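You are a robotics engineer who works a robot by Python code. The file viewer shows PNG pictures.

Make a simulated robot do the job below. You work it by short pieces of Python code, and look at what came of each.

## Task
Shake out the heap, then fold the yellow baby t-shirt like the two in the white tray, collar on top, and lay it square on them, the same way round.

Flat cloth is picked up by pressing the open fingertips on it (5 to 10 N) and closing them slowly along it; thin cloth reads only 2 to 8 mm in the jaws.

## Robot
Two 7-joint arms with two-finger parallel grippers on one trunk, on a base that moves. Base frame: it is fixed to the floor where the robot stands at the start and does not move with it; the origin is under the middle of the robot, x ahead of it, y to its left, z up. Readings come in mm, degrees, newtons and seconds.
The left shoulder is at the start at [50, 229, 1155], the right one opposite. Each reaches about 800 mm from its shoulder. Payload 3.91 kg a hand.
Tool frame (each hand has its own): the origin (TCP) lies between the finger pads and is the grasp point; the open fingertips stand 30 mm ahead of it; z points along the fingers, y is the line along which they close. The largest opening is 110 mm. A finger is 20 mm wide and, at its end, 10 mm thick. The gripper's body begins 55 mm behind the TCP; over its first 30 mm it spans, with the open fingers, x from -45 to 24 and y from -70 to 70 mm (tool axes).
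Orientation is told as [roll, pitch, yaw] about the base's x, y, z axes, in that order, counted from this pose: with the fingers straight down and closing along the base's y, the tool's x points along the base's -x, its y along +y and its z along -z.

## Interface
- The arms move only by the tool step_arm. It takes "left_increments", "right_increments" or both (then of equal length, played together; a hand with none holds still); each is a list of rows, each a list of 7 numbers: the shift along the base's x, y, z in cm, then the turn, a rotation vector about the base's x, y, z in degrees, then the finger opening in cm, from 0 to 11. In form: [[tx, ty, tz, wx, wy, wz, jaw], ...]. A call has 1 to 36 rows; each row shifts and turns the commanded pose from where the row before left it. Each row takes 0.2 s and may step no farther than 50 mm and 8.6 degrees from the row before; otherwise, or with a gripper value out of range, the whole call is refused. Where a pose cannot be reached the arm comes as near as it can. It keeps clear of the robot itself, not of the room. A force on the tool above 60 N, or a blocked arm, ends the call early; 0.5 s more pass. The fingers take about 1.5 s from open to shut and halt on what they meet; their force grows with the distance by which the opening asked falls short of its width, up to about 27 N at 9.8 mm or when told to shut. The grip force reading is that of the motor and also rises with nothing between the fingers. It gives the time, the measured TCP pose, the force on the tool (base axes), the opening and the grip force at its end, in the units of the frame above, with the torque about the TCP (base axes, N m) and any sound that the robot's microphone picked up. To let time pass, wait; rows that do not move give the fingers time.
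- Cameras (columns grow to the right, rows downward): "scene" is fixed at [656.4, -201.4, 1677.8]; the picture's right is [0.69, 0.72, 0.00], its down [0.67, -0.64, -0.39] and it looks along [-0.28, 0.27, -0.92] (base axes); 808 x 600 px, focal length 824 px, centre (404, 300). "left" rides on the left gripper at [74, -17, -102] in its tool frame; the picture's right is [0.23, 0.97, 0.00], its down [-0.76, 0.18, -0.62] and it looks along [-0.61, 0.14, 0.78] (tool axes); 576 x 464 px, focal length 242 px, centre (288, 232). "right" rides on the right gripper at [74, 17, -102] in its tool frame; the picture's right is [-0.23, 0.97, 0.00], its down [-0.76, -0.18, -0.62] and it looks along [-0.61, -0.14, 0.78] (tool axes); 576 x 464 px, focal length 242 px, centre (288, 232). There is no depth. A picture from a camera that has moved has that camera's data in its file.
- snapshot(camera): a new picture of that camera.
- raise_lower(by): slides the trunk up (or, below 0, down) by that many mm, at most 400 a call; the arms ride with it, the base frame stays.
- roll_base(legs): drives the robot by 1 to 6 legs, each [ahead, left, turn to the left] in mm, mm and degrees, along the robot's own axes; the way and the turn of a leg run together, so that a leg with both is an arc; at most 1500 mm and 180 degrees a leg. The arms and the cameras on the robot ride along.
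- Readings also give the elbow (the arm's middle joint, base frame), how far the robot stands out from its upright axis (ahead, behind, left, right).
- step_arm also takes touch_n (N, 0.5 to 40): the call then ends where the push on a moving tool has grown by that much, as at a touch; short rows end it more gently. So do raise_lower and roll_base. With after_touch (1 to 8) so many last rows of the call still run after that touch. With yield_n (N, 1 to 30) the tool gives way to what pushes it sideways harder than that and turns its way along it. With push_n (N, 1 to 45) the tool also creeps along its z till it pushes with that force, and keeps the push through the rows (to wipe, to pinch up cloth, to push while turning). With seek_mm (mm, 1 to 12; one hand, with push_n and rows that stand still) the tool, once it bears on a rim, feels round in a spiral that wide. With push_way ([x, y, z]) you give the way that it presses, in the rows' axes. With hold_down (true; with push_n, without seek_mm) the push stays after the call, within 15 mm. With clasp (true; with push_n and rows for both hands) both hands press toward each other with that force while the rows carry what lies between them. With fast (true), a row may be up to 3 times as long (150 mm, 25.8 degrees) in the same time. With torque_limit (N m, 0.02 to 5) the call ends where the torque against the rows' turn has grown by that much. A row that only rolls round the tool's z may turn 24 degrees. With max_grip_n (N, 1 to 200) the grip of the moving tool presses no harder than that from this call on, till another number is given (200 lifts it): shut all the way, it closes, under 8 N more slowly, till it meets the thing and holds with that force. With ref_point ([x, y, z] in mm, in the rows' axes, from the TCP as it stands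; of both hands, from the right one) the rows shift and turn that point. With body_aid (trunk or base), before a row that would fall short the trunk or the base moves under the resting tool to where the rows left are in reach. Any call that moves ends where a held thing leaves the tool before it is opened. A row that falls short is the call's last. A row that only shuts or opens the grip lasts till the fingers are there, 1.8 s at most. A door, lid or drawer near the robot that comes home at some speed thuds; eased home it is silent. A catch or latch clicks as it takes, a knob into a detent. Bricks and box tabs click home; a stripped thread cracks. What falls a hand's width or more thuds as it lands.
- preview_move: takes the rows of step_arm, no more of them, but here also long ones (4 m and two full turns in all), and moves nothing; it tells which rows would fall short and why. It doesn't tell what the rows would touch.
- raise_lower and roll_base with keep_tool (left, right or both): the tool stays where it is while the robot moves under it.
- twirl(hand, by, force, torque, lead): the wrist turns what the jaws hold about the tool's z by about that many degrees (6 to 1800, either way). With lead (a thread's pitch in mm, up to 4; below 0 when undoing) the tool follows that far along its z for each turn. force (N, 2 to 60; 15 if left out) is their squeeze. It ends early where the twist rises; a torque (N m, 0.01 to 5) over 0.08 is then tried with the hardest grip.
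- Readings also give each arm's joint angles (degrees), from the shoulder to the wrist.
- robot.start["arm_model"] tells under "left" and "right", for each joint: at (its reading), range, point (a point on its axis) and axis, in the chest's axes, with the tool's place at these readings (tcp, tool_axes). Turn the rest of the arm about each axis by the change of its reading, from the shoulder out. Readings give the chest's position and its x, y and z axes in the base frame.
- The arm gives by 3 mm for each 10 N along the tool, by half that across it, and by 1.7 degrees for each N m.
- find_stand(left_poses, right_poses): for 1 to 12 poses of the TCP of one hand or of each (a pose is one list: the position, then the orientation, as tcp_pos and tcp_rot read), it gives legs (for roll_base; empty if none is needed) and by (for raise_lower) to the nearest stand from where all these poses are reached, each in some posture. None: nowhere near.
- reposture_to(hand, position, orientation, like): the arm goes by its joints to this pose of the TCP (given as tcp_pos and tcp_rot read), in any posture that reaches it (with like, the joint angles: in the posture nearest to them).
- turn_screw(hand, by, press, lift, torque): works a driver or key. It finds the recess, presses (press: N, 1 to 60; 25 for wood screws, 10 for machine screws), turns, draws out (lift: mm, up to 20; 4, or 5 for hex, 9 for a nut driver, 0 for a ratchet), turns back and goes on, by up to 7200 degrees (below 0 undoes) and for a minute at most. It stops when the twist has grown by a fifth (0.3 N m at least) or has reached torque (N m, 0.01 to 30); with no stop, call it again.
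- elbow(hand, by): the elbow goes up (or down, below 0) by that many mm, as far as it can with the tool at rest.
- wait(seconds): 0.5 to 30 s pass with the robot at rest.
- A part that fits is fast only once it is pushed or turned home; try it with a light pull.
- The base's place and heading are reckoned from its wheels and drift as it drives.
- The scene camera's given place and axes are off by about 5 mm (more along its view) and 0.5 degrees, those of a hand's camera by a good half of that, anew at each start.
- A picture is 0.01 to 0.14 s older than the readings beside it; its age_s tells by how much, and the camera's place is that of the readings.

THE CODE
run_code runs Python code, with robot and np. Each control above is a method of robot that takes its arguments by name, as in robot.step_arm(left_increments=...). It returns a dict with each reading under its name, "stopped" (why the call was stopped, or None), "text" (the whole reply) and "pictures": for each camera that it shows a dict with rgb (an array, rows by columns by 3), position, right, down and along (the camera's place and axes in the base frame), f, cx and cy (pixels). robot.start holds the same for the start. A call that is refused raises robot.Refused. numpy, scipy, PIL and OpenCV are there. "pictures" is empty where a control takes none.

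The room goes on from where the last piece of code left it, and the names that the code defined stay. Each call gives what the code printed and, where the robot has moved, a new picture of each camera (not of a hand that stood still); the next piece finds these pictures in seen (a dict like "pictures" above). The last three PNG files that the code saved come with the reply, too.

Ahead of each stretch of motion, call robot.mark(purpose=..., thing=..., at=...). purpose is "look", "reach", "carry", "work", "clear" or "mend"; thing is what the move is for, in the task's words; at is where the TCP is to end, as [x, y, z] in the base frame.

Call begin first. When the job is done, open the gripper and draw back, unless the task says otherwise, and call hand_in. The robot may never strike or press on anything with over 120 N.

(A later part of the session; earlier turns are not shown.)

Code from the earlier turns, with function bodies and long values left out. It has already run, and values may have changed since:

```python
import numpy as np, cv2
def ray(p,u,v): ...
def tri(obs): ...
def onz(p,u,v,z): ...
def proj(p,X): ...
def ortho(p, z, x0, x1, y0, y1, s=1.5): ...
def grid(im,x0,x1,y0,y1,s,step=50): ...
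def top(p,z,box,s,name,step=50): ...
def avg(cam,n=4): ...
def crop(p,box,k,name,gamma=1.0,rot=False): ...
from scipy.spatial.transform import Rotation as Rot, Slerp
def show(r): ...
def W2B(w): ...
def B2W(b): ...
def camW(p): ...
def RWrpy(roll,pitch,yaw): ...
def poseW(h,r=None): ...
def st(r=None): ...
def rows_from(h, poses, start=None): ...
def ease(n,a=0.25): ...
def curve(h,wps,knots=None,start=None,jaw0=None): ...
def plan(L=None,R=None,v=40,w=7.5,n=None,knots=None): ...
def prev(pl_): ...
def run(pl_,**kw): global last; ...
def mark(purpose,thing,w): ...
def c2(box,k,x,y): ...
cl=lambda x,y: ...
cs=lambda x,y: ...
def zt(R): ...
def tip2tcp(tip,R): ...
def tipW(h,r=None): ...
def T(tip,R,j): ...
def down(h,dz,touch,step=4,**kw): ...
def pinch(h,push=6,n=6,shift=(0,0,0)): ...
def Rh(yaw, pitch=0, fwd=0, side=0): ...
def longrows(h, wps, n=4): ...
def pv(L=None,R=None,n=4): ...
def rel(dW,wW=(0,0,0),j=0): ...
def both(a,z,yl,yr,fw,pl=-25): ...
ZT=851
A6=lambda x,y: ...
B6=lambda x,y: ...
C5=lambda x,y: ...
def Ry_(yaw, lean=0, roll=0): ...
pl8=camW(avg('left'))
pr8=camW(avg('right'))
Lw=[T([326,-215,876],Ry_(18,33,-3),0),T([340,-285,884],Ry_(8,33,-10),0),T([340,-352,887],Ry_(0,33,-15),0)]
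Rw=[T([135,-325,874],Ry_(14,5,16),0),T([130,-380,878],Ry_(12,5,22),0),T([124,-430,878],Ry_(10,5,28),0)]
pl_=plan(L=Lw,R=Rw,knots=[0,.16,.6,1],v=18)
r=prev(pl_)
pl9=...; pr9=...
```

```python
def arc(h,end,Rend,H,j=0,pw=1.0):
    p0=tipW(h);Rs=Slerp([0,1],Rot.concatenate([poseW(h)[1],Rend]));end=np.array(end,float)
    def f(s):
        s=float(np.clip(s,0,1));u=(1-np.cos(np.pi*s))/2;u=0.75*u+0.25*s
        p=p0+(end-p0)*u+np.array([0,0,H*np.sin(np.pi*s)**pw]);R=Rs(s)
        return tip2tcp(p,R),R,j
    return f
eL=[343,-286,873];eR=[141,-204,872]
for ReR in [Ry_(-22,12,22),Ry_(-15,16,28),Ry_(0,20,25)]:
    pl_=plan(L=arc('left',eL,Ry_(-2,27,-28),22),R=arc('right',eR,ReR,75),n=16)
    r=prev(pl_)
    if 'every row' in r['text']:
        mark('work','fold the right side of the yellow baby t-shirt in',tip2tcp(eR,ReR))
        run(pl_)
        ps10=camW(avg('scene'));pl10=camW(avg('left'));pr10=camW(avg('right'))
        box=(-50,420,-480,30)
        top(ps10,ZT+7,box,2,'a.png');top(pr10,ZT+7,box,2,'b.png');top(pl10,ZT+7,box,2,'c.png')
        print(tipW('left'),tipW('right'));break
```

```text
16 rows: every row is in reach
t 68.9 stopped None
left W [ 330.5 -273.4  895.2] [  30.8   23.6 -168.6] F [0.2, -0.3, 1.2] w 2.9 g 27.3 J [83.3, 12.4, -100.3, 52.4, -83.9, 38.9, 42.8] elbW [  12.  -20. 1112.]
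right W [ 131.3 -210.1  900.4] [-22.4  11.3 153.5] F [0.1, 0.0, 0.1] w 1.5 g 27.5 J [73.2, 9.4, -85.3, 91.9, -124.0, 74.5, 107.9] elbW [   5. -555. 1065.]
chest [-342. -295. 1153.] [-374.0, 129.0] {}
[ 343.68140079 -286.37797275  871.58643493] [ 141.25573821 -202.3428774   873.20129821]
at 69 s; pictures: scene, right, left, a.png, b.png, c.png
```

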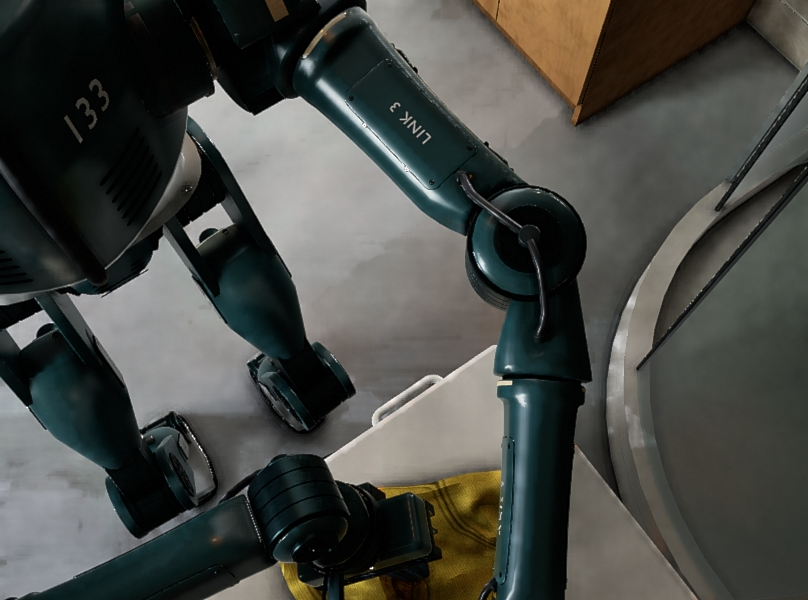

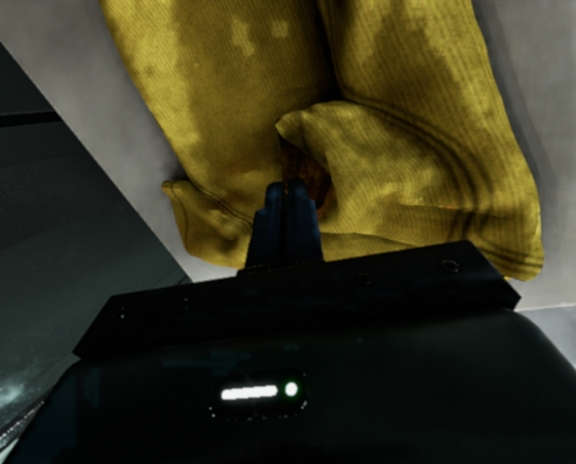

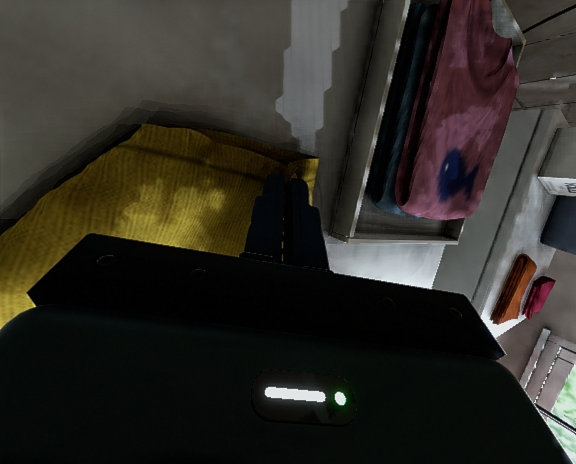

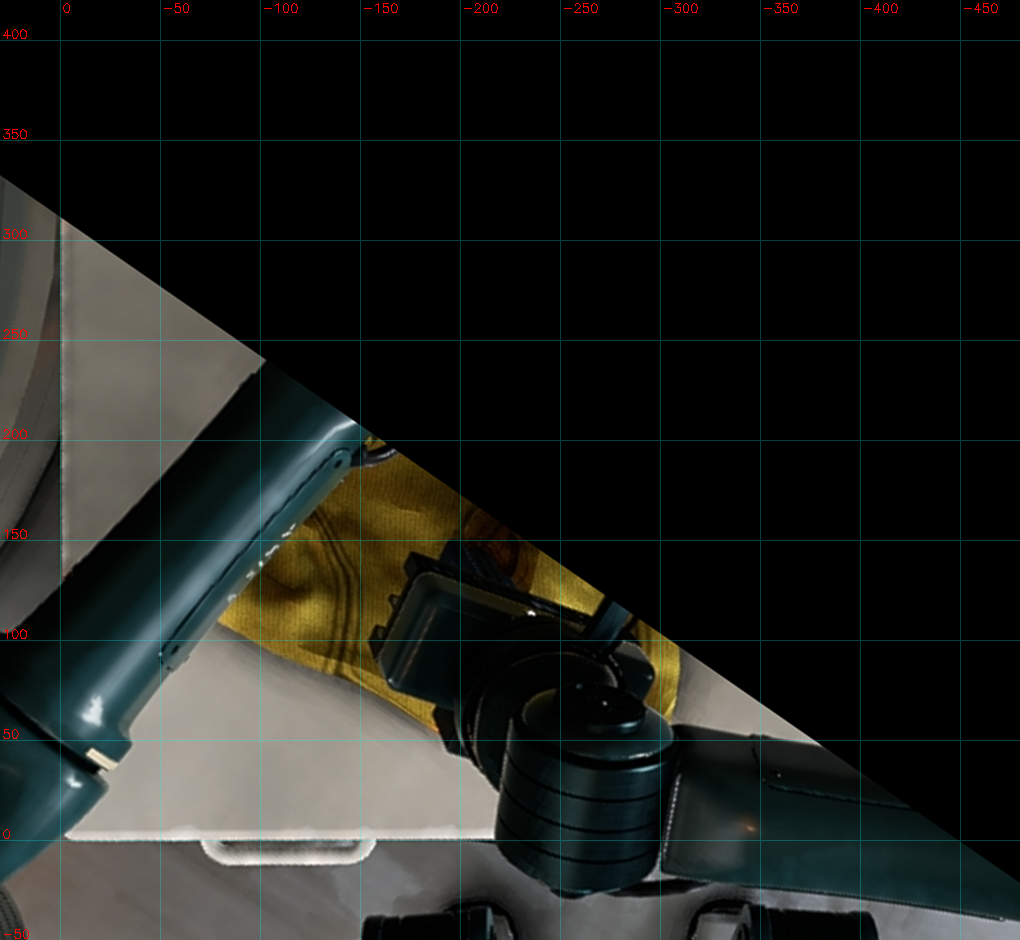

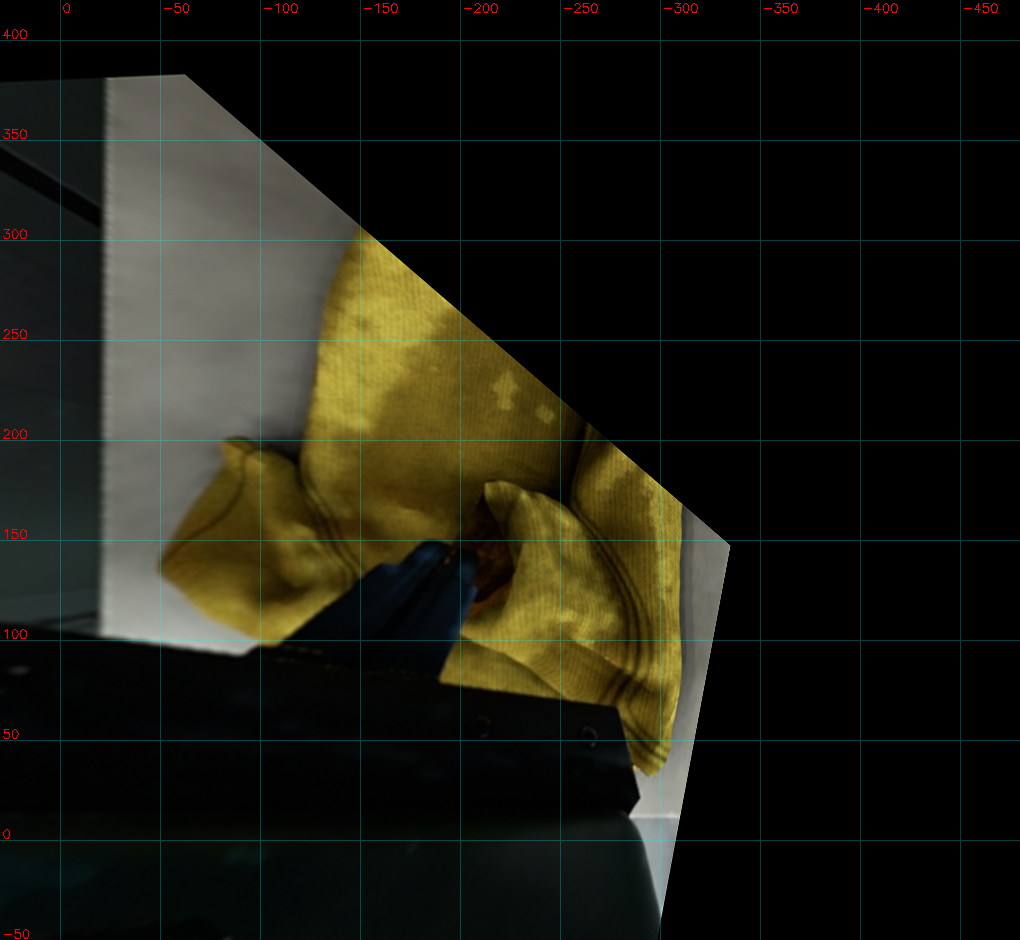

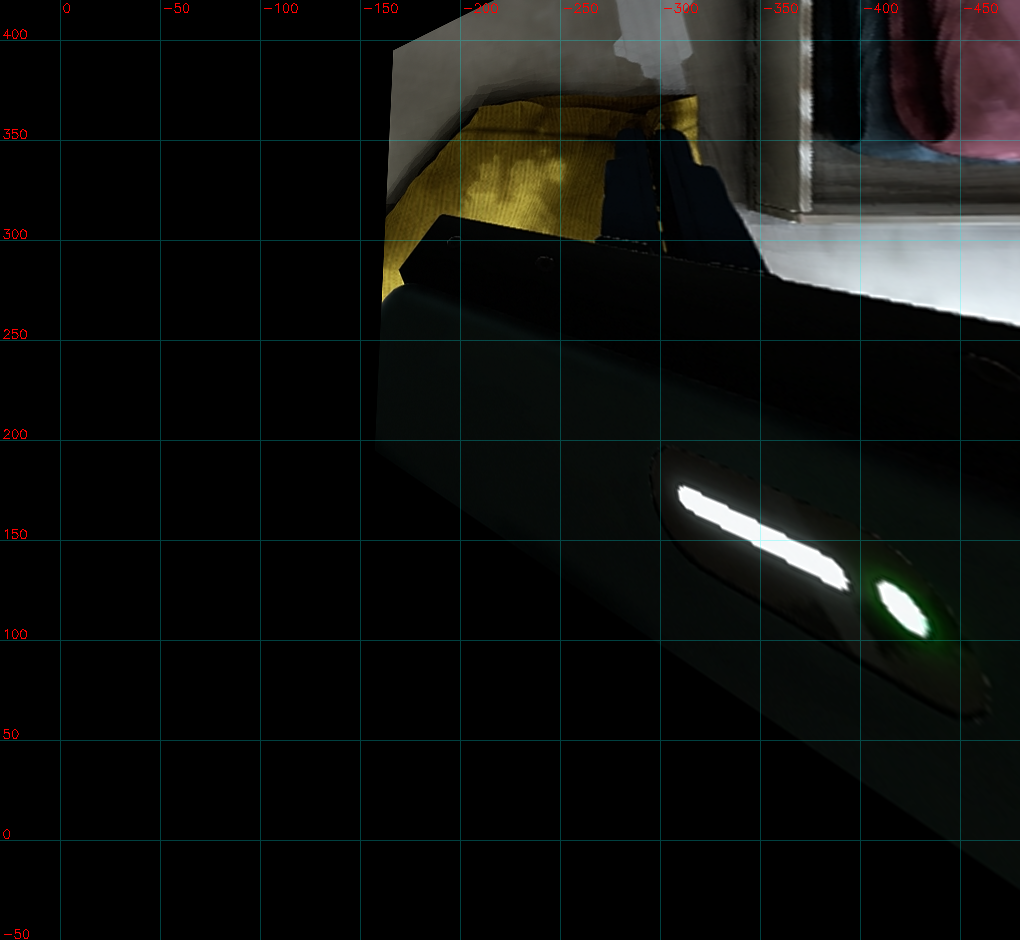

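```python
tl,tr=tipW('left'),tipW('right');RLc=poseW('left')[1];RRc=poseW('right')[1]
p1=plan(L=[T(tl+[0,-4,-2],RLc,0)],R=[T(tr+[-3,-11,-3],RRc,0)],n=2)
for k in p1: p1[k]+= [[0,0,0,0,0,0,1.5]]
mark('work','fold the right side of the yellow baby t-shirt in',tip2tcp(tl+[0,-4,-2],RLc))
run(p1)
tl,tr=tipW('left'),tipW('right')
RS=Ry_(-10,24,0);gS=np.array([252,-141,858.])
Lw=[T(tl-zt(RLc)*30+[0,6,0],RLc,16),T([315,-205,945],Ry_(-6,27,-12),24),T(gS+[5,0,85],RS,32)]
Rw=[T(tr+[0,4,30],RRc,16),T([160,-270,950],Ry_(-18,16,18),22),T([205,-345,985],Ry_(-12,22,14),30)]
pl_=plan(L=Lw,R=Rw,knots=[0,.25,.62,1],v=30)
r=prev(pl_)
if 'every row' in r['text']:
    mark('reach','left side seam of the yellow baby t-shirt',tip2tcp(gS,RS))
    run(pl_)
    ps11=camW(avg('scene'));pl11=camW(avg('left'));pr11=camW(avg('right'))
    box=(-50,420,-480,30)
    top(ps11,ZT+7,box,2,'a.png');top(pr11,ZT+7,box,2,'b.png');top(pl11,ZT+7,box,2,'c.png')
    print(tipW('left'),tipW('right'))
```

```text
t 70.0 stopped None
left W [ 330.8 -277.1  894.2] [  30.7   23.6 -168.6] F [0.2, 0.9, -0.4] w 14.7 g 0.0 J [83.1, 11.8, -100.3, 51.9, -84.0, 38.8, 42.9] elbW [  12.  -21. 1115.]
right W [ 128.7 -221.3  897.6] [-22.4  11.3 153.6] F [-0.4, -0.1, -0.2] w 15.5 g 0.1 J [72.8, 11.5, -85.4, 94.2, -124.4, 74.3, 108.0] elbW [   3. -571. 1061.]
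chest [-342. -295. 1153.] [-374.0, 129.0] {}
11 rows: every row is in reach
t 72.7 stopped None
left W [ 246.9 -139.1  971. ] [  0.4  24.3 170.7] F [0.4, -0.7, -1.0] w 32.4 g 0.1 J [104.2, 33.4, -112.9, 88.5, -95.9, 58.1, 49.0] elbW [ -28.   92. 1213.]
right W [ 192.2 -349.1 1012.8] [-15.   21.3 162.3] F [-0.4, -0.1, -0.1] w 29.5 g 0.1 J [86.0, 27.1, -79.5, 97.3, -112.5, 82.5, 84.5] elbW [  -8. -646. 1138.]
chest [-342. -295. 1155.] [-374.0, 129.0] {}
[ 259.04706236 -141.29075832  943.65856801] [ 204.57134804 -344.93772773  985.80166143]
at 73 s; pictures: scene, right, left, a.png, b.png, c.png
```

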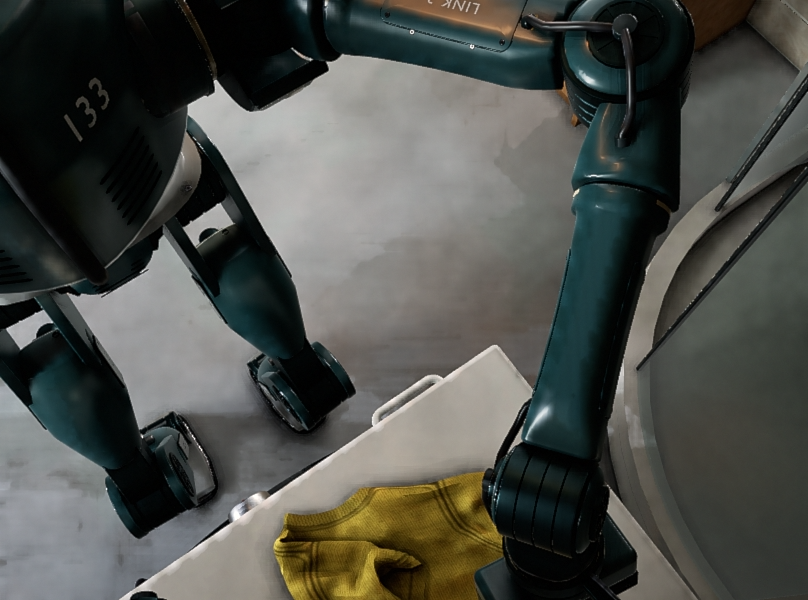

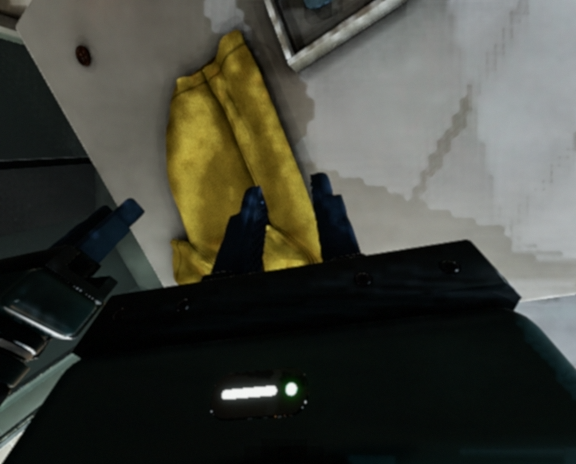

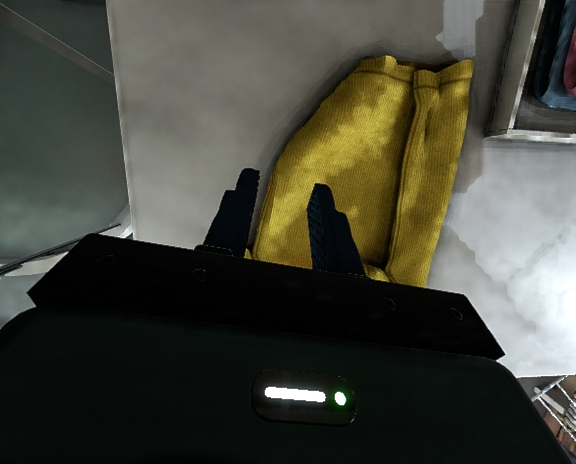

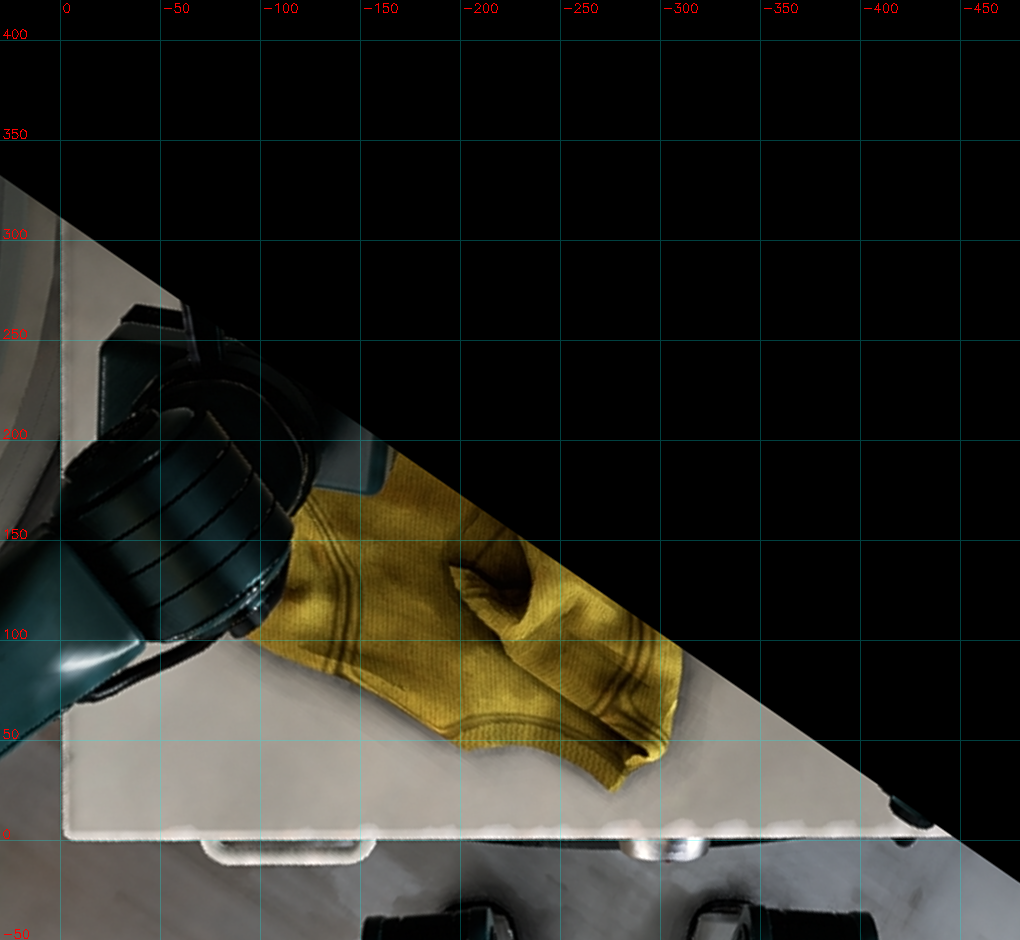

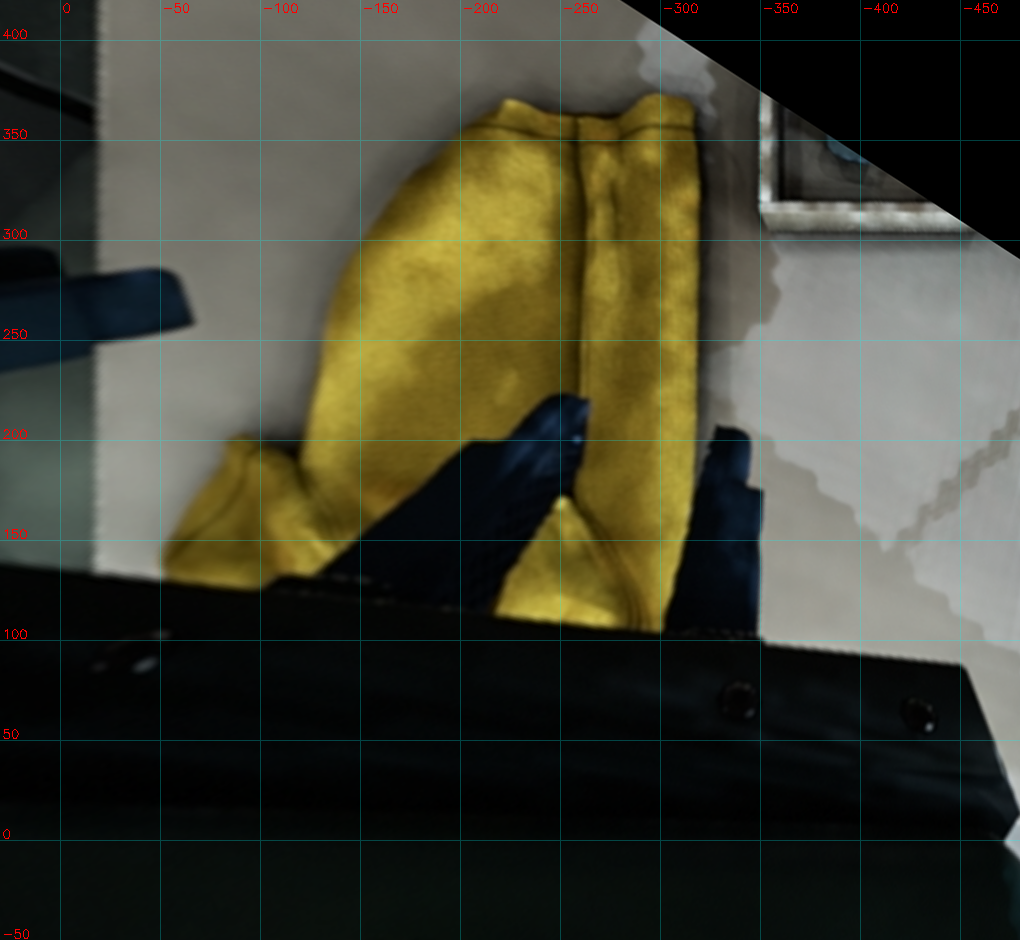

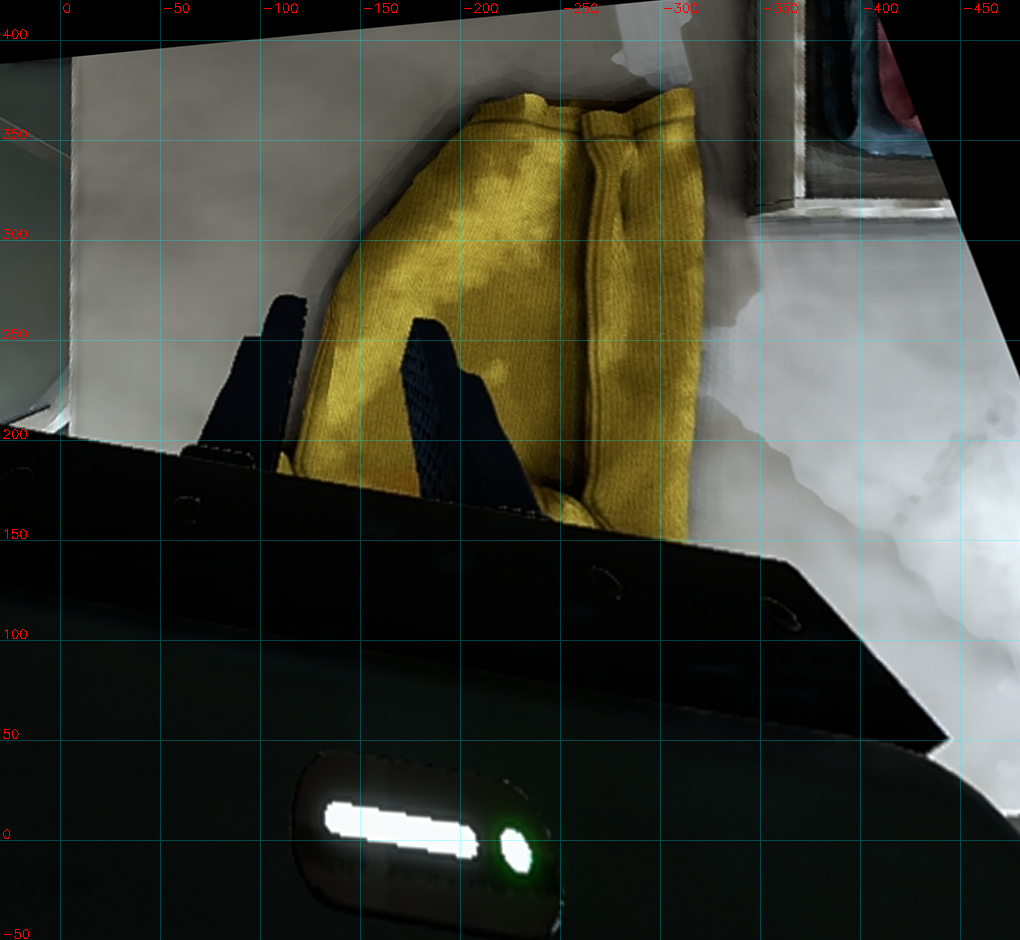

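```python
RM=Ry_(-44,22,0);gM=np.array([320,-175,857.])
pl_=plan(L=[T(gM+[-12,8,45],Ry_(-38,22,0),27),T(gM+[0,0,12],RM,27)],v=25)
r=prev(pl_)
if 'every row' in r['text']:
    mark('mend','tucked hem corner of the yellow baby t-shirt',tip2tcp(gM,RM))
    run(pl_)
    down('left',18,3,3)
    print(tipW('left'))
    pl12=camW(avg('left'));crop(pl12,(180,70,400,280),5,'a.png',0.6)
```

```text
7 rows: every row is in reach
t 74.8 stopped None
left W [ 308.4 -166.   894.4] [ -0.5  21.7 135.6] F [0.1, 0.0, -0.7] w 26.9 g 0.0 J [87.7, 21.2, -103.6, 55.5, -79.3, 55.5, -12.4] elbW [   0.   27. 1136.]
right W [ 192.1 -349.1 1012.9] [-15.   21.3 162.3] F [0.4, 0.9, -0.5] w 29.5 g 0.0 J [86.0, 27.1, -79.5, 97.4, -112.5, 82.5, 84.5] elbW [  -8. -646. 1138.]
chest [-342. -295. 1155.] [-374.0, 129.0] {}
t 76.5 stopped stopped in row 6 (left hand): the force on the tool changed by as much as was asked; the commanded pose now lies on the row's line, as far along as the tool got
left W [ 308.7 -167.9  886.6] [ -0.4  21.7 135.6] F [0.5, -0.9, 1.5] w 26.9 g 0.0 J [86.6, 20.6, -103.6, 54.5, -79.5, 54.7, -12.8] elbW [   2.   25. 1134.]
right W [ 191.9 -349.2 1012.9] [-15.   21.3 162.3] F [-0.2, -0.9, -0.3] w 29.5 g 0.2 J [86.0, 27.1, -79.5, 97.4, -112.5, 82.5, 84.5] elbW [  -8. -646. 1138.]
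chest [-342. -295. 1155.] [-374.0, 129.0] {}
[ 316.73415217 -175.49255258  858.72670212]
at 77 s; pictures: scene, left, a.png
```

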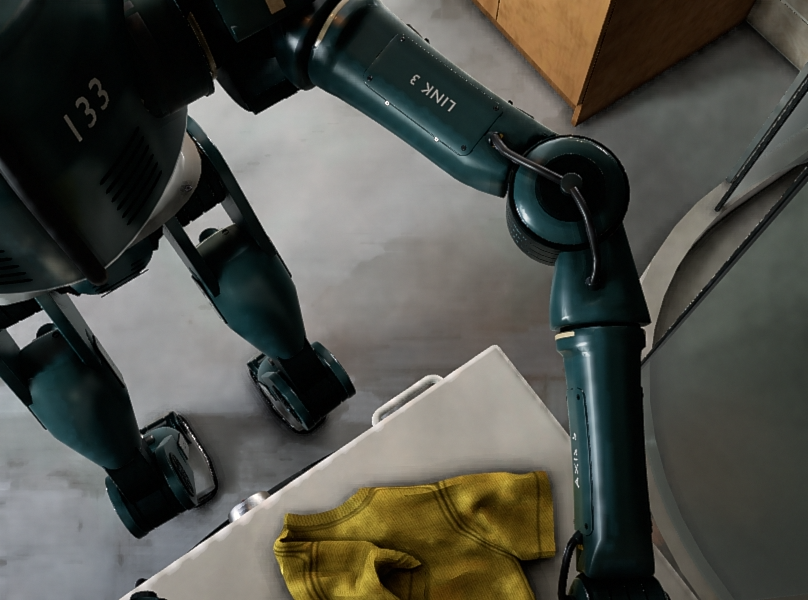

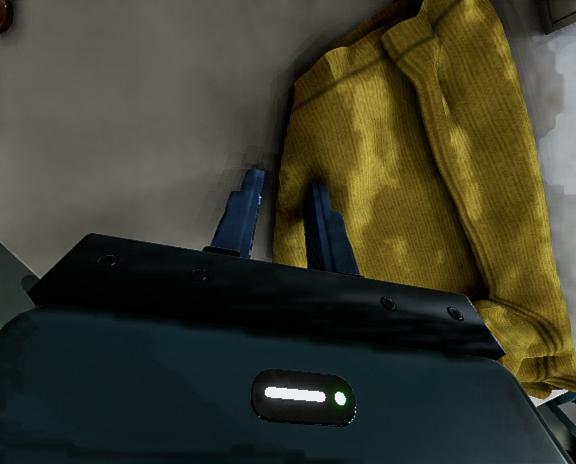

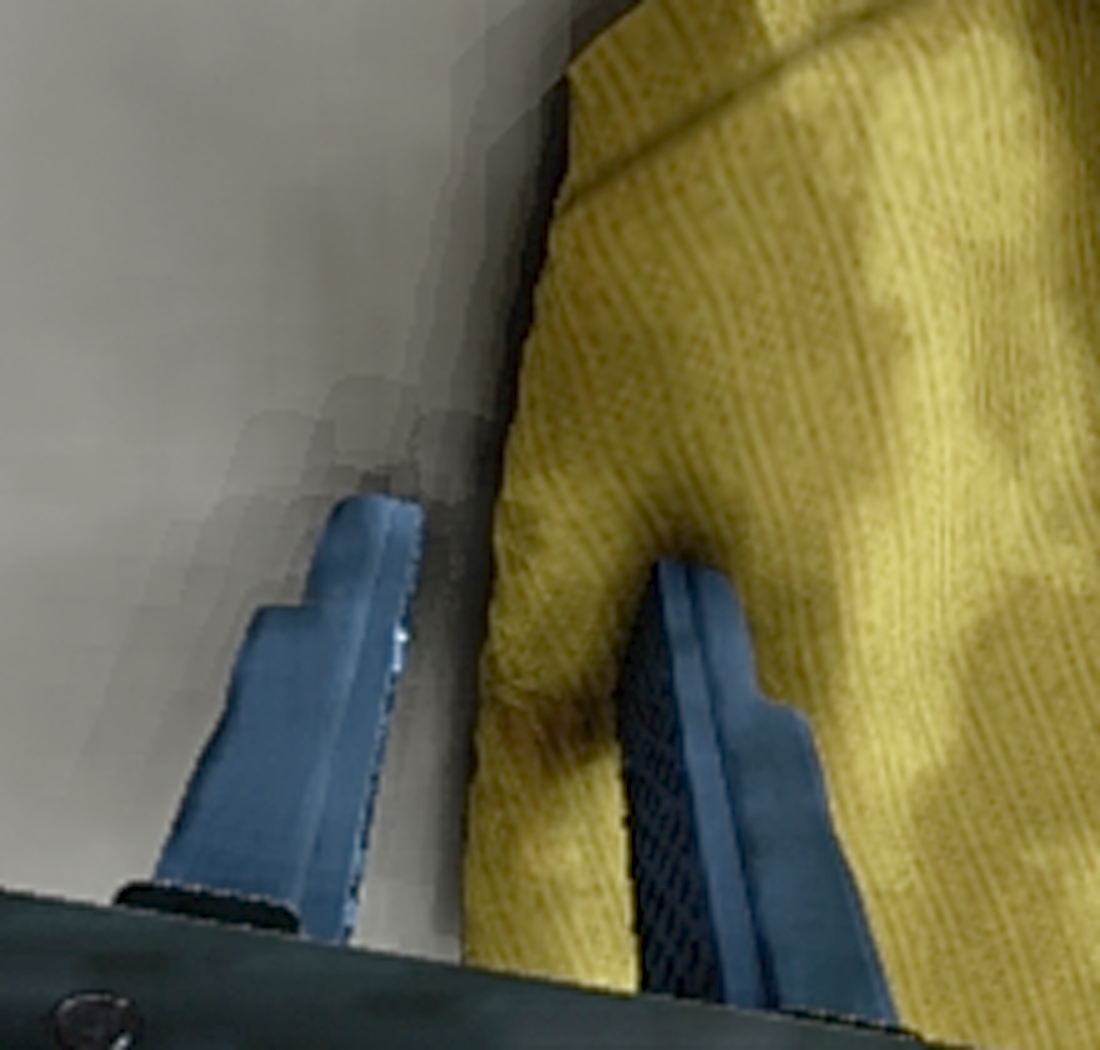

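```python
mark('mend','tucked hem corner of the yellow baby t-shirt',poseW('left')[0])
pinch('left',5,4)
t0=tipW('left');nin=np.array([-.6,-.8,0])
Lw=[T(t0+nin*4+[0,0,30],Ry_(-44,22,8),0),T(t0+nin*22+[0,0,78],Ry_(-44,22,25),0)]
pl_=plan(L=Lw,v=22)
r=prev(pl_)
if 'every row' in r['text']:
    mark('mend','tucked hem corner of the yellow baby t-shirt',Lw[-1][0])
    run(pl_)
    pl12=camW(avg('left'));pr12=camW(avg('right'));crop(pl12,(150,0,576,330),3,'a.png',0.6);crop(pr12,(100,0,340,280),4,'b.png',0.7)
    print(t0,tipW('left'))
```

```text
t 83.4 stopped None
left W [ 310.5 -168.1  885.1] [  0.   22.1 135.6] F [-1.4, -0.1, 5.1] w 0.1 g 10.3 J [86.2, 20.4, -103.2, 53.9, -79.2, 54.5, -13.3] elbW [   2.   22. 1128.]
right W [ 192.3 -349.2 1013.4] [-15.   21.3 162.3] F [0.0, -0.1, -0.3] w 29.5 g 0.0 J [86.0, 27.1, -79.5, 97.4, -112.5, 82.5, 84.5] elbW [  -8. -646. 1138.]
chest [-343. -296. 1155.] [-374.0, 129.0] {}
5 rows: every row is in reach
t 84.9 stopped None
left W [ 289.7 -194.3  957.7] [-26.9  19.6 126.4] F [0.1, 0.4, -0.6] w 0.1 g 10.5 J [101.9, 19.3, -115.9, 78.3, -106.7, 56.5, 19.7] elbW [   2.   21. 1205.]
right W [ 192.4 -348.9 1013. ] [-15.   21.3 162.3] F [-0.8, -0.1, -0.5] w 29.5 g 0.1 J [86.0, 27.1, -79.5, 97.4, -112.5, 82.5, 84.5] elbW [  -8. -646. 1138.]
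chest [-342. -295. 1155.] [-374.0, 129.0] {}
[ 318.58270562 -175.99060364  857.30414107] [ 305.90874523 -193.44851988  932.49626473]
at 85 s; pictures: scene, left, a.png, b.png
```

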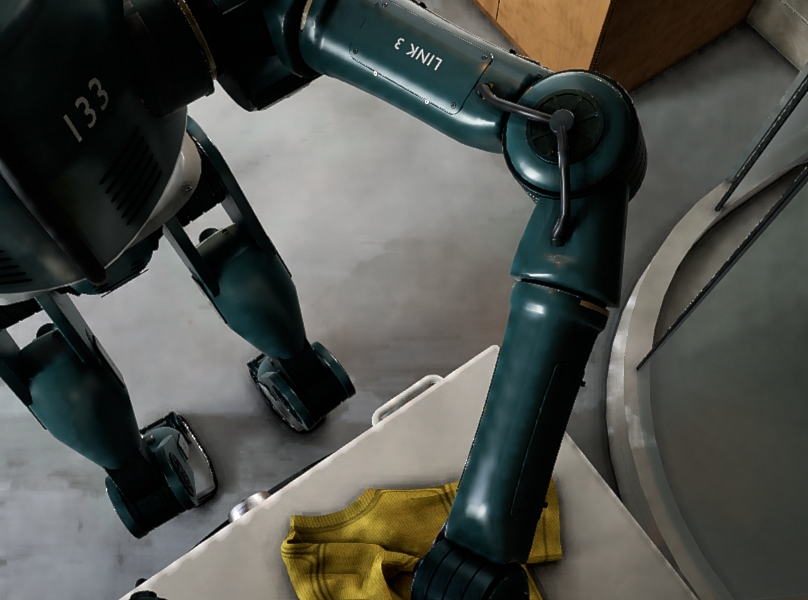

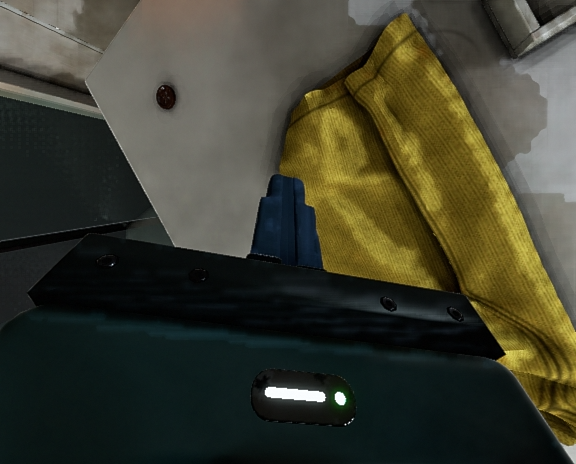

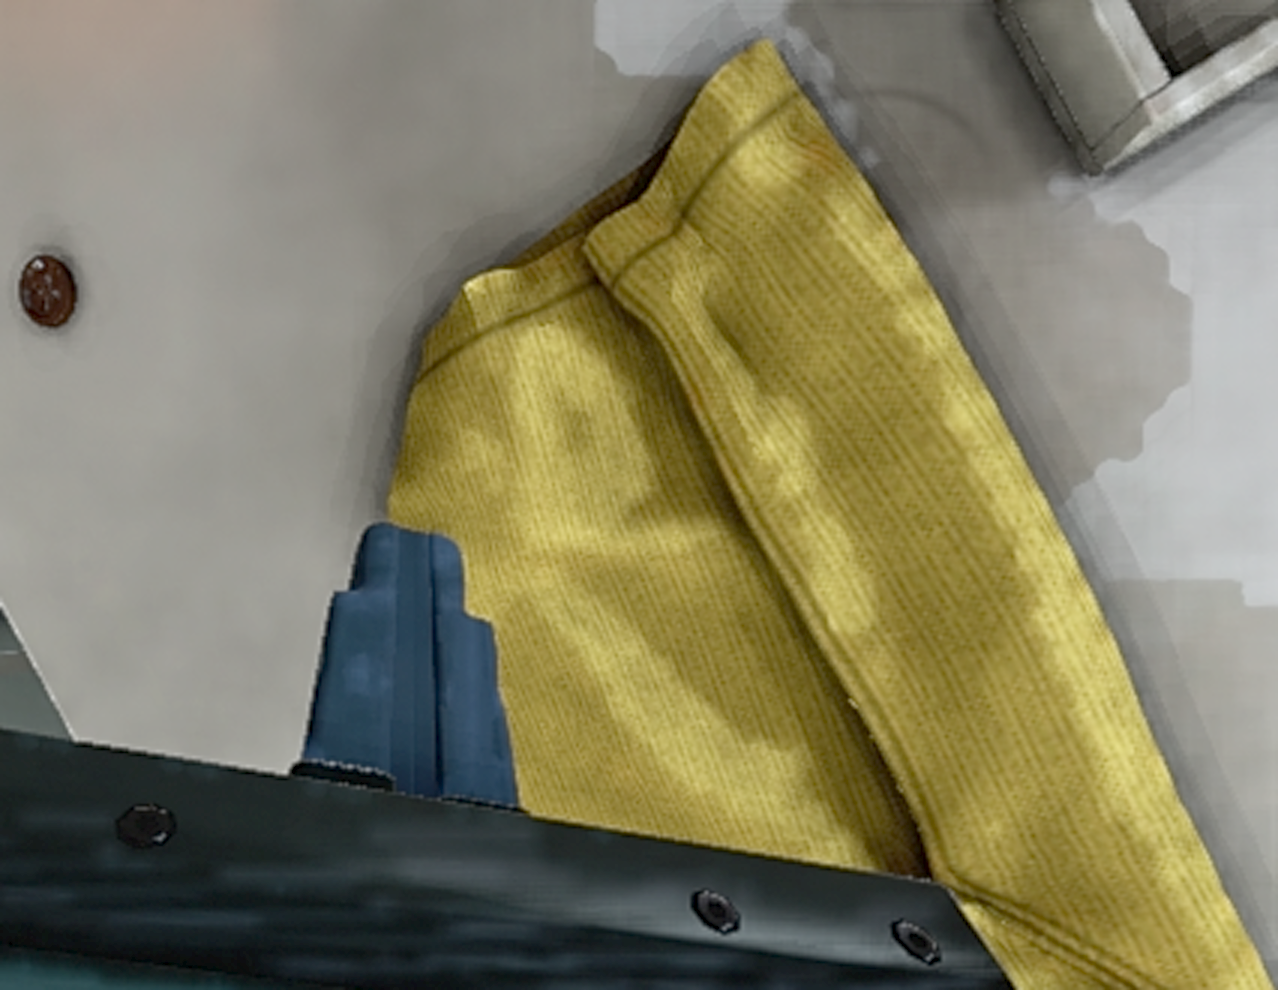

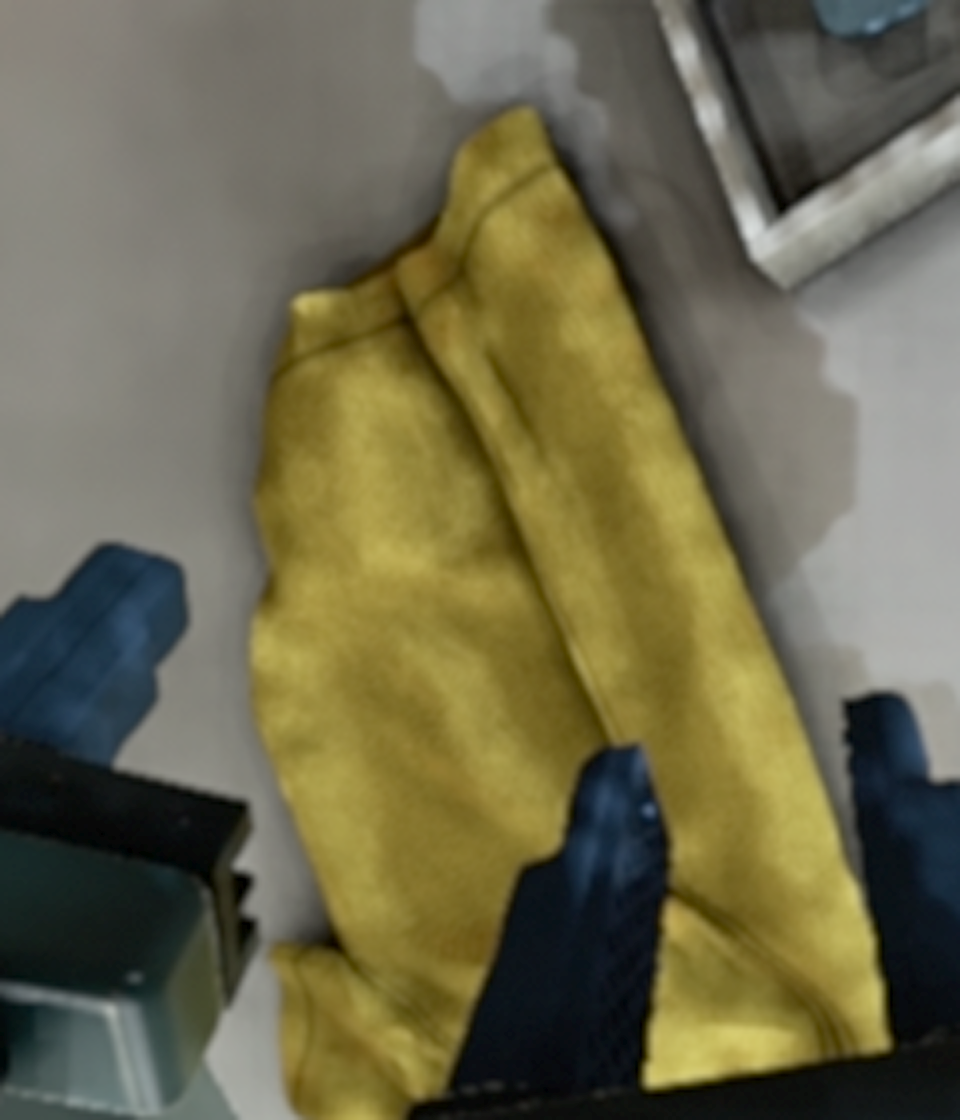

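```python
box=(200,420,-360,-80)
top(pl12,ZT+8,box,3.5,'a.png',20);top(pr12,ZT+8,box,3.5,'b.png',20)
```

```text
at 85 s; pictures: a.png, b.png
```

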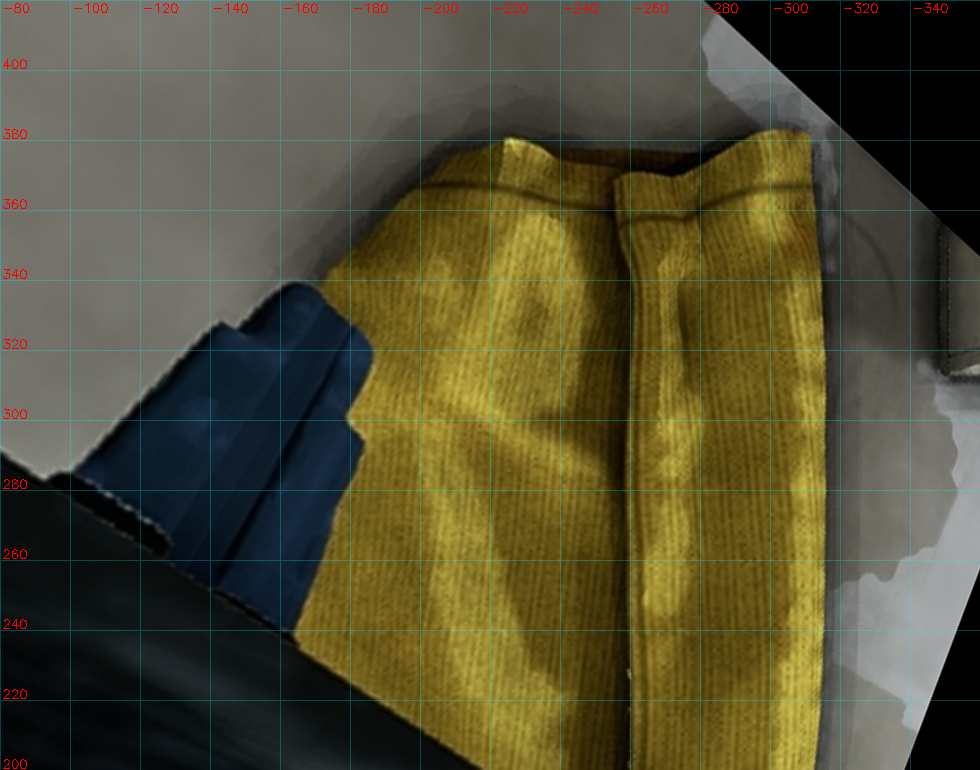

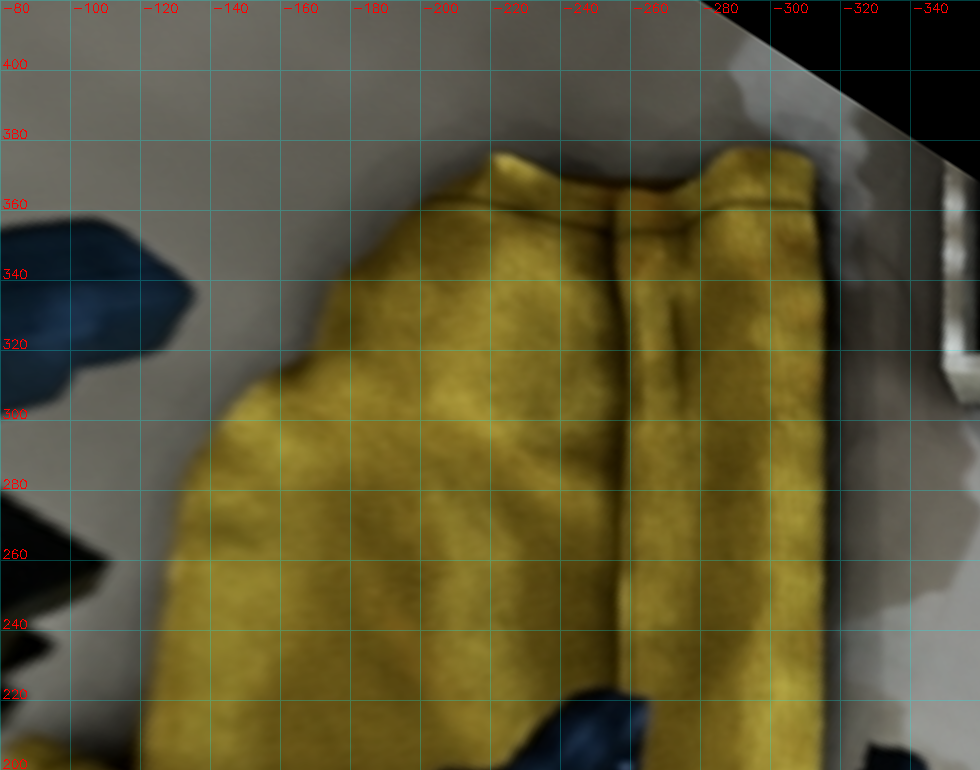

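```python
RM=Ry_(-42,20,-10);gM=np.array([326,-184,858.])
pl_=plan(L=[T(gM+[-5,-2,42],Ry_(-42,20,0),40),T(gM+[0,0,11],RM,40)],v=25,n=8)
r=prev(pl_)
if 'every row' in r['text']:
    mark('mend','tucked hem corner of the yellow baby t-shirt',tip2tcp(gM,RM))
    run(pl_)
    down('left',18,3,3)
    print(tipW('left'))
    pl13=camW(avg('left'));crop(pl13,(180,70,400,280),5,'a.png',0.6)
```

```text
8 rows: every row is in reach
t 86.9 stopped None
left W [ 321.  -174.1  894. ] [ 10.5  19.6 141.6] F [0.8, 0.0, -0.3] w 39.9 g 0.1 J [84.0, 13.3, -96.8, 35.8, -69.8, 65.4, -22.9] elbW [  11.  -13. 1123.]
right W [ 192.4 -349.  1013.1] [-15.   21.3 162.3] F [-0.1, -0.6, -0.5] w 29.5 g 0.1 J [86.0, 27.1, -79.5, 97.4, -112.5, 82.5, 84.5] elbW [  -8. -646. 1138.]
chest [-342. -295. 1155.] [-374.0, 129.0] {}
t 88.5 stopped stopped in row 5 (left hand): the force on the tool changed by as much as was asked; the commanded pose now lies on the row's line, as far along as the tool got
left W [ 320.7 -174.7  885.9] [ 10.3  19.6 141.6] F [0.4, 0.4, 0.4] w 39.9 g 0.1 J [83.0, 12.9, -96.8, 34.9, -70.0, 64.6, -23.5] elbW [  12.  -15. 1114.]
right W [ 192.4 -349.1 1012.9] [-15.   21.3 162.3] F [-0.2, 1.3, -0.8] w 29.5 g 0.0 J [86.0, 27.1, -79.5, 97.4, -112.5, 82.5, 84.5] elbW [  -8. -646. 1138.]
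chest [-342. -295. 1155.] [-374.0, 129.0] {}
[ 325.10272472 -185.04005917  858.09371302]
at 88 s; pictures: scene, left, a.png
```

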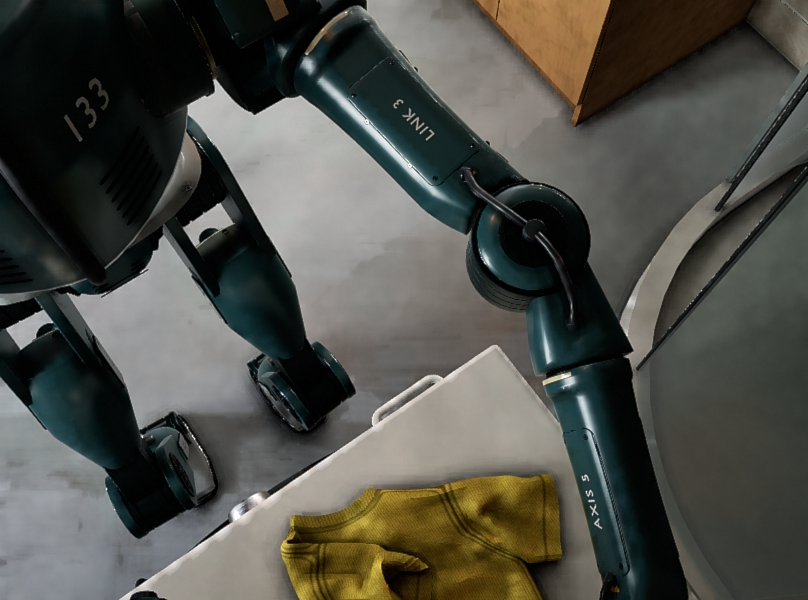

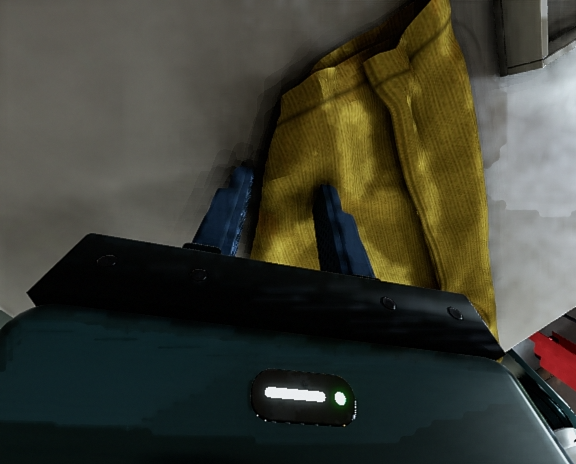

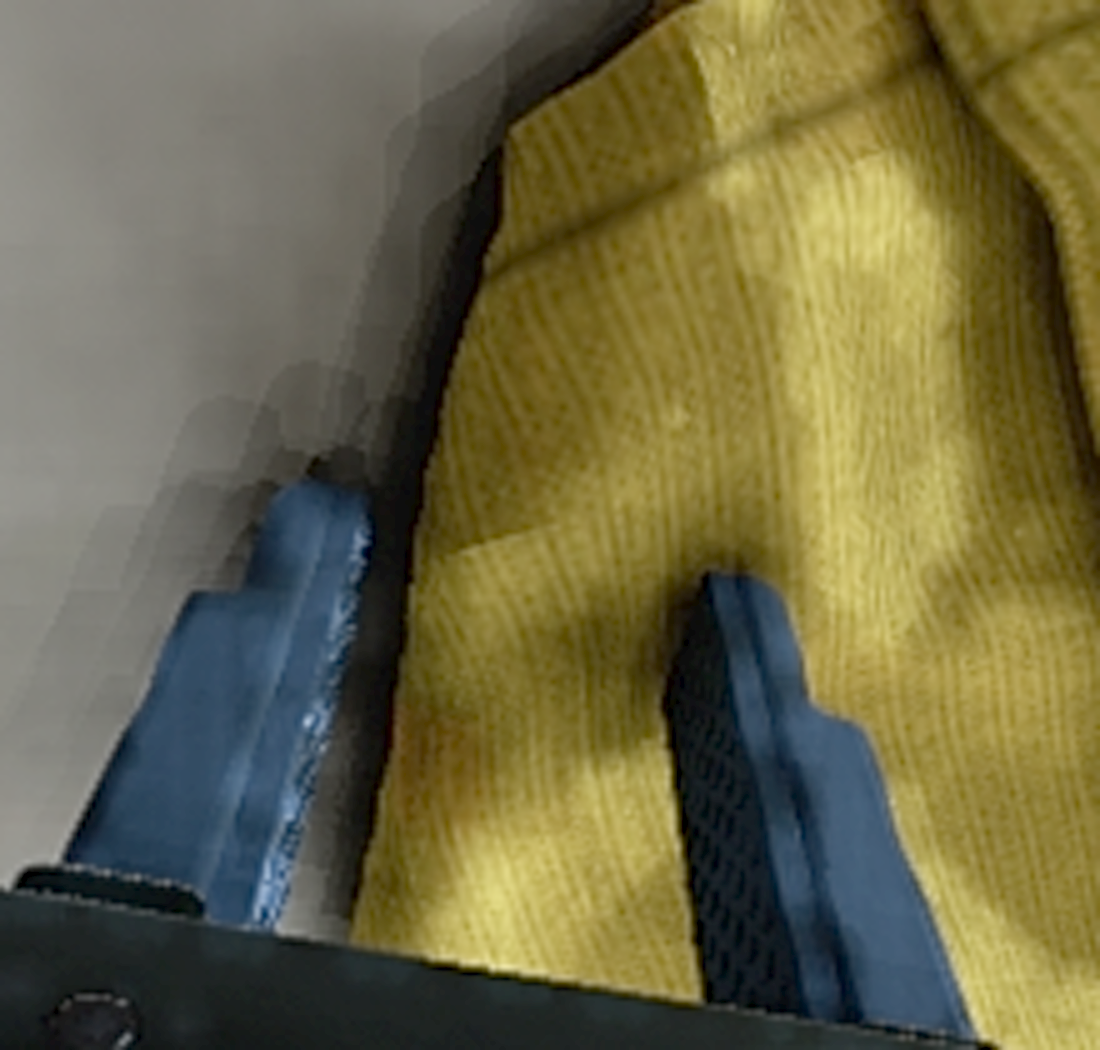

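```python
mark('mend','tucked hem corner of the yellow baby t-shirt',poseW('left')[0])
pinch('left',6,6)
pl13=camW(avg('left'));crop(pl13,(180,70,400,280),5,'a.png',0.6);print(tipW('left'))
```

```text
t 94.1 stopped None
left W [ 321.2 -176.8  883.6] [ 10.8  20.1 141.6] F [-1.2, -0.8, 6.5] w 4.0 g 22.9 J [82.5, 12.2, -96.3, 33.8, -69.7, 64.4, -24.2] elbW [  12.  -20. 1111.]
right W [ 191.5 -348.9 1012.9] [-15.   21.4 162.3] F [-0.2, 0.0, 0.1] w 29.5 g 0.0 J [86.0, 27.1, -79.5, 97.4, -112.5, 82.5, 84.5] elbW [  -8. -646. 1138.]
chest [-342. -296. 1155.] [-374.0, 129.0] {}
[ 325.66151164 -187.52364499  855.92619067]
at 94 s; pictures: scene, left, a.png
```

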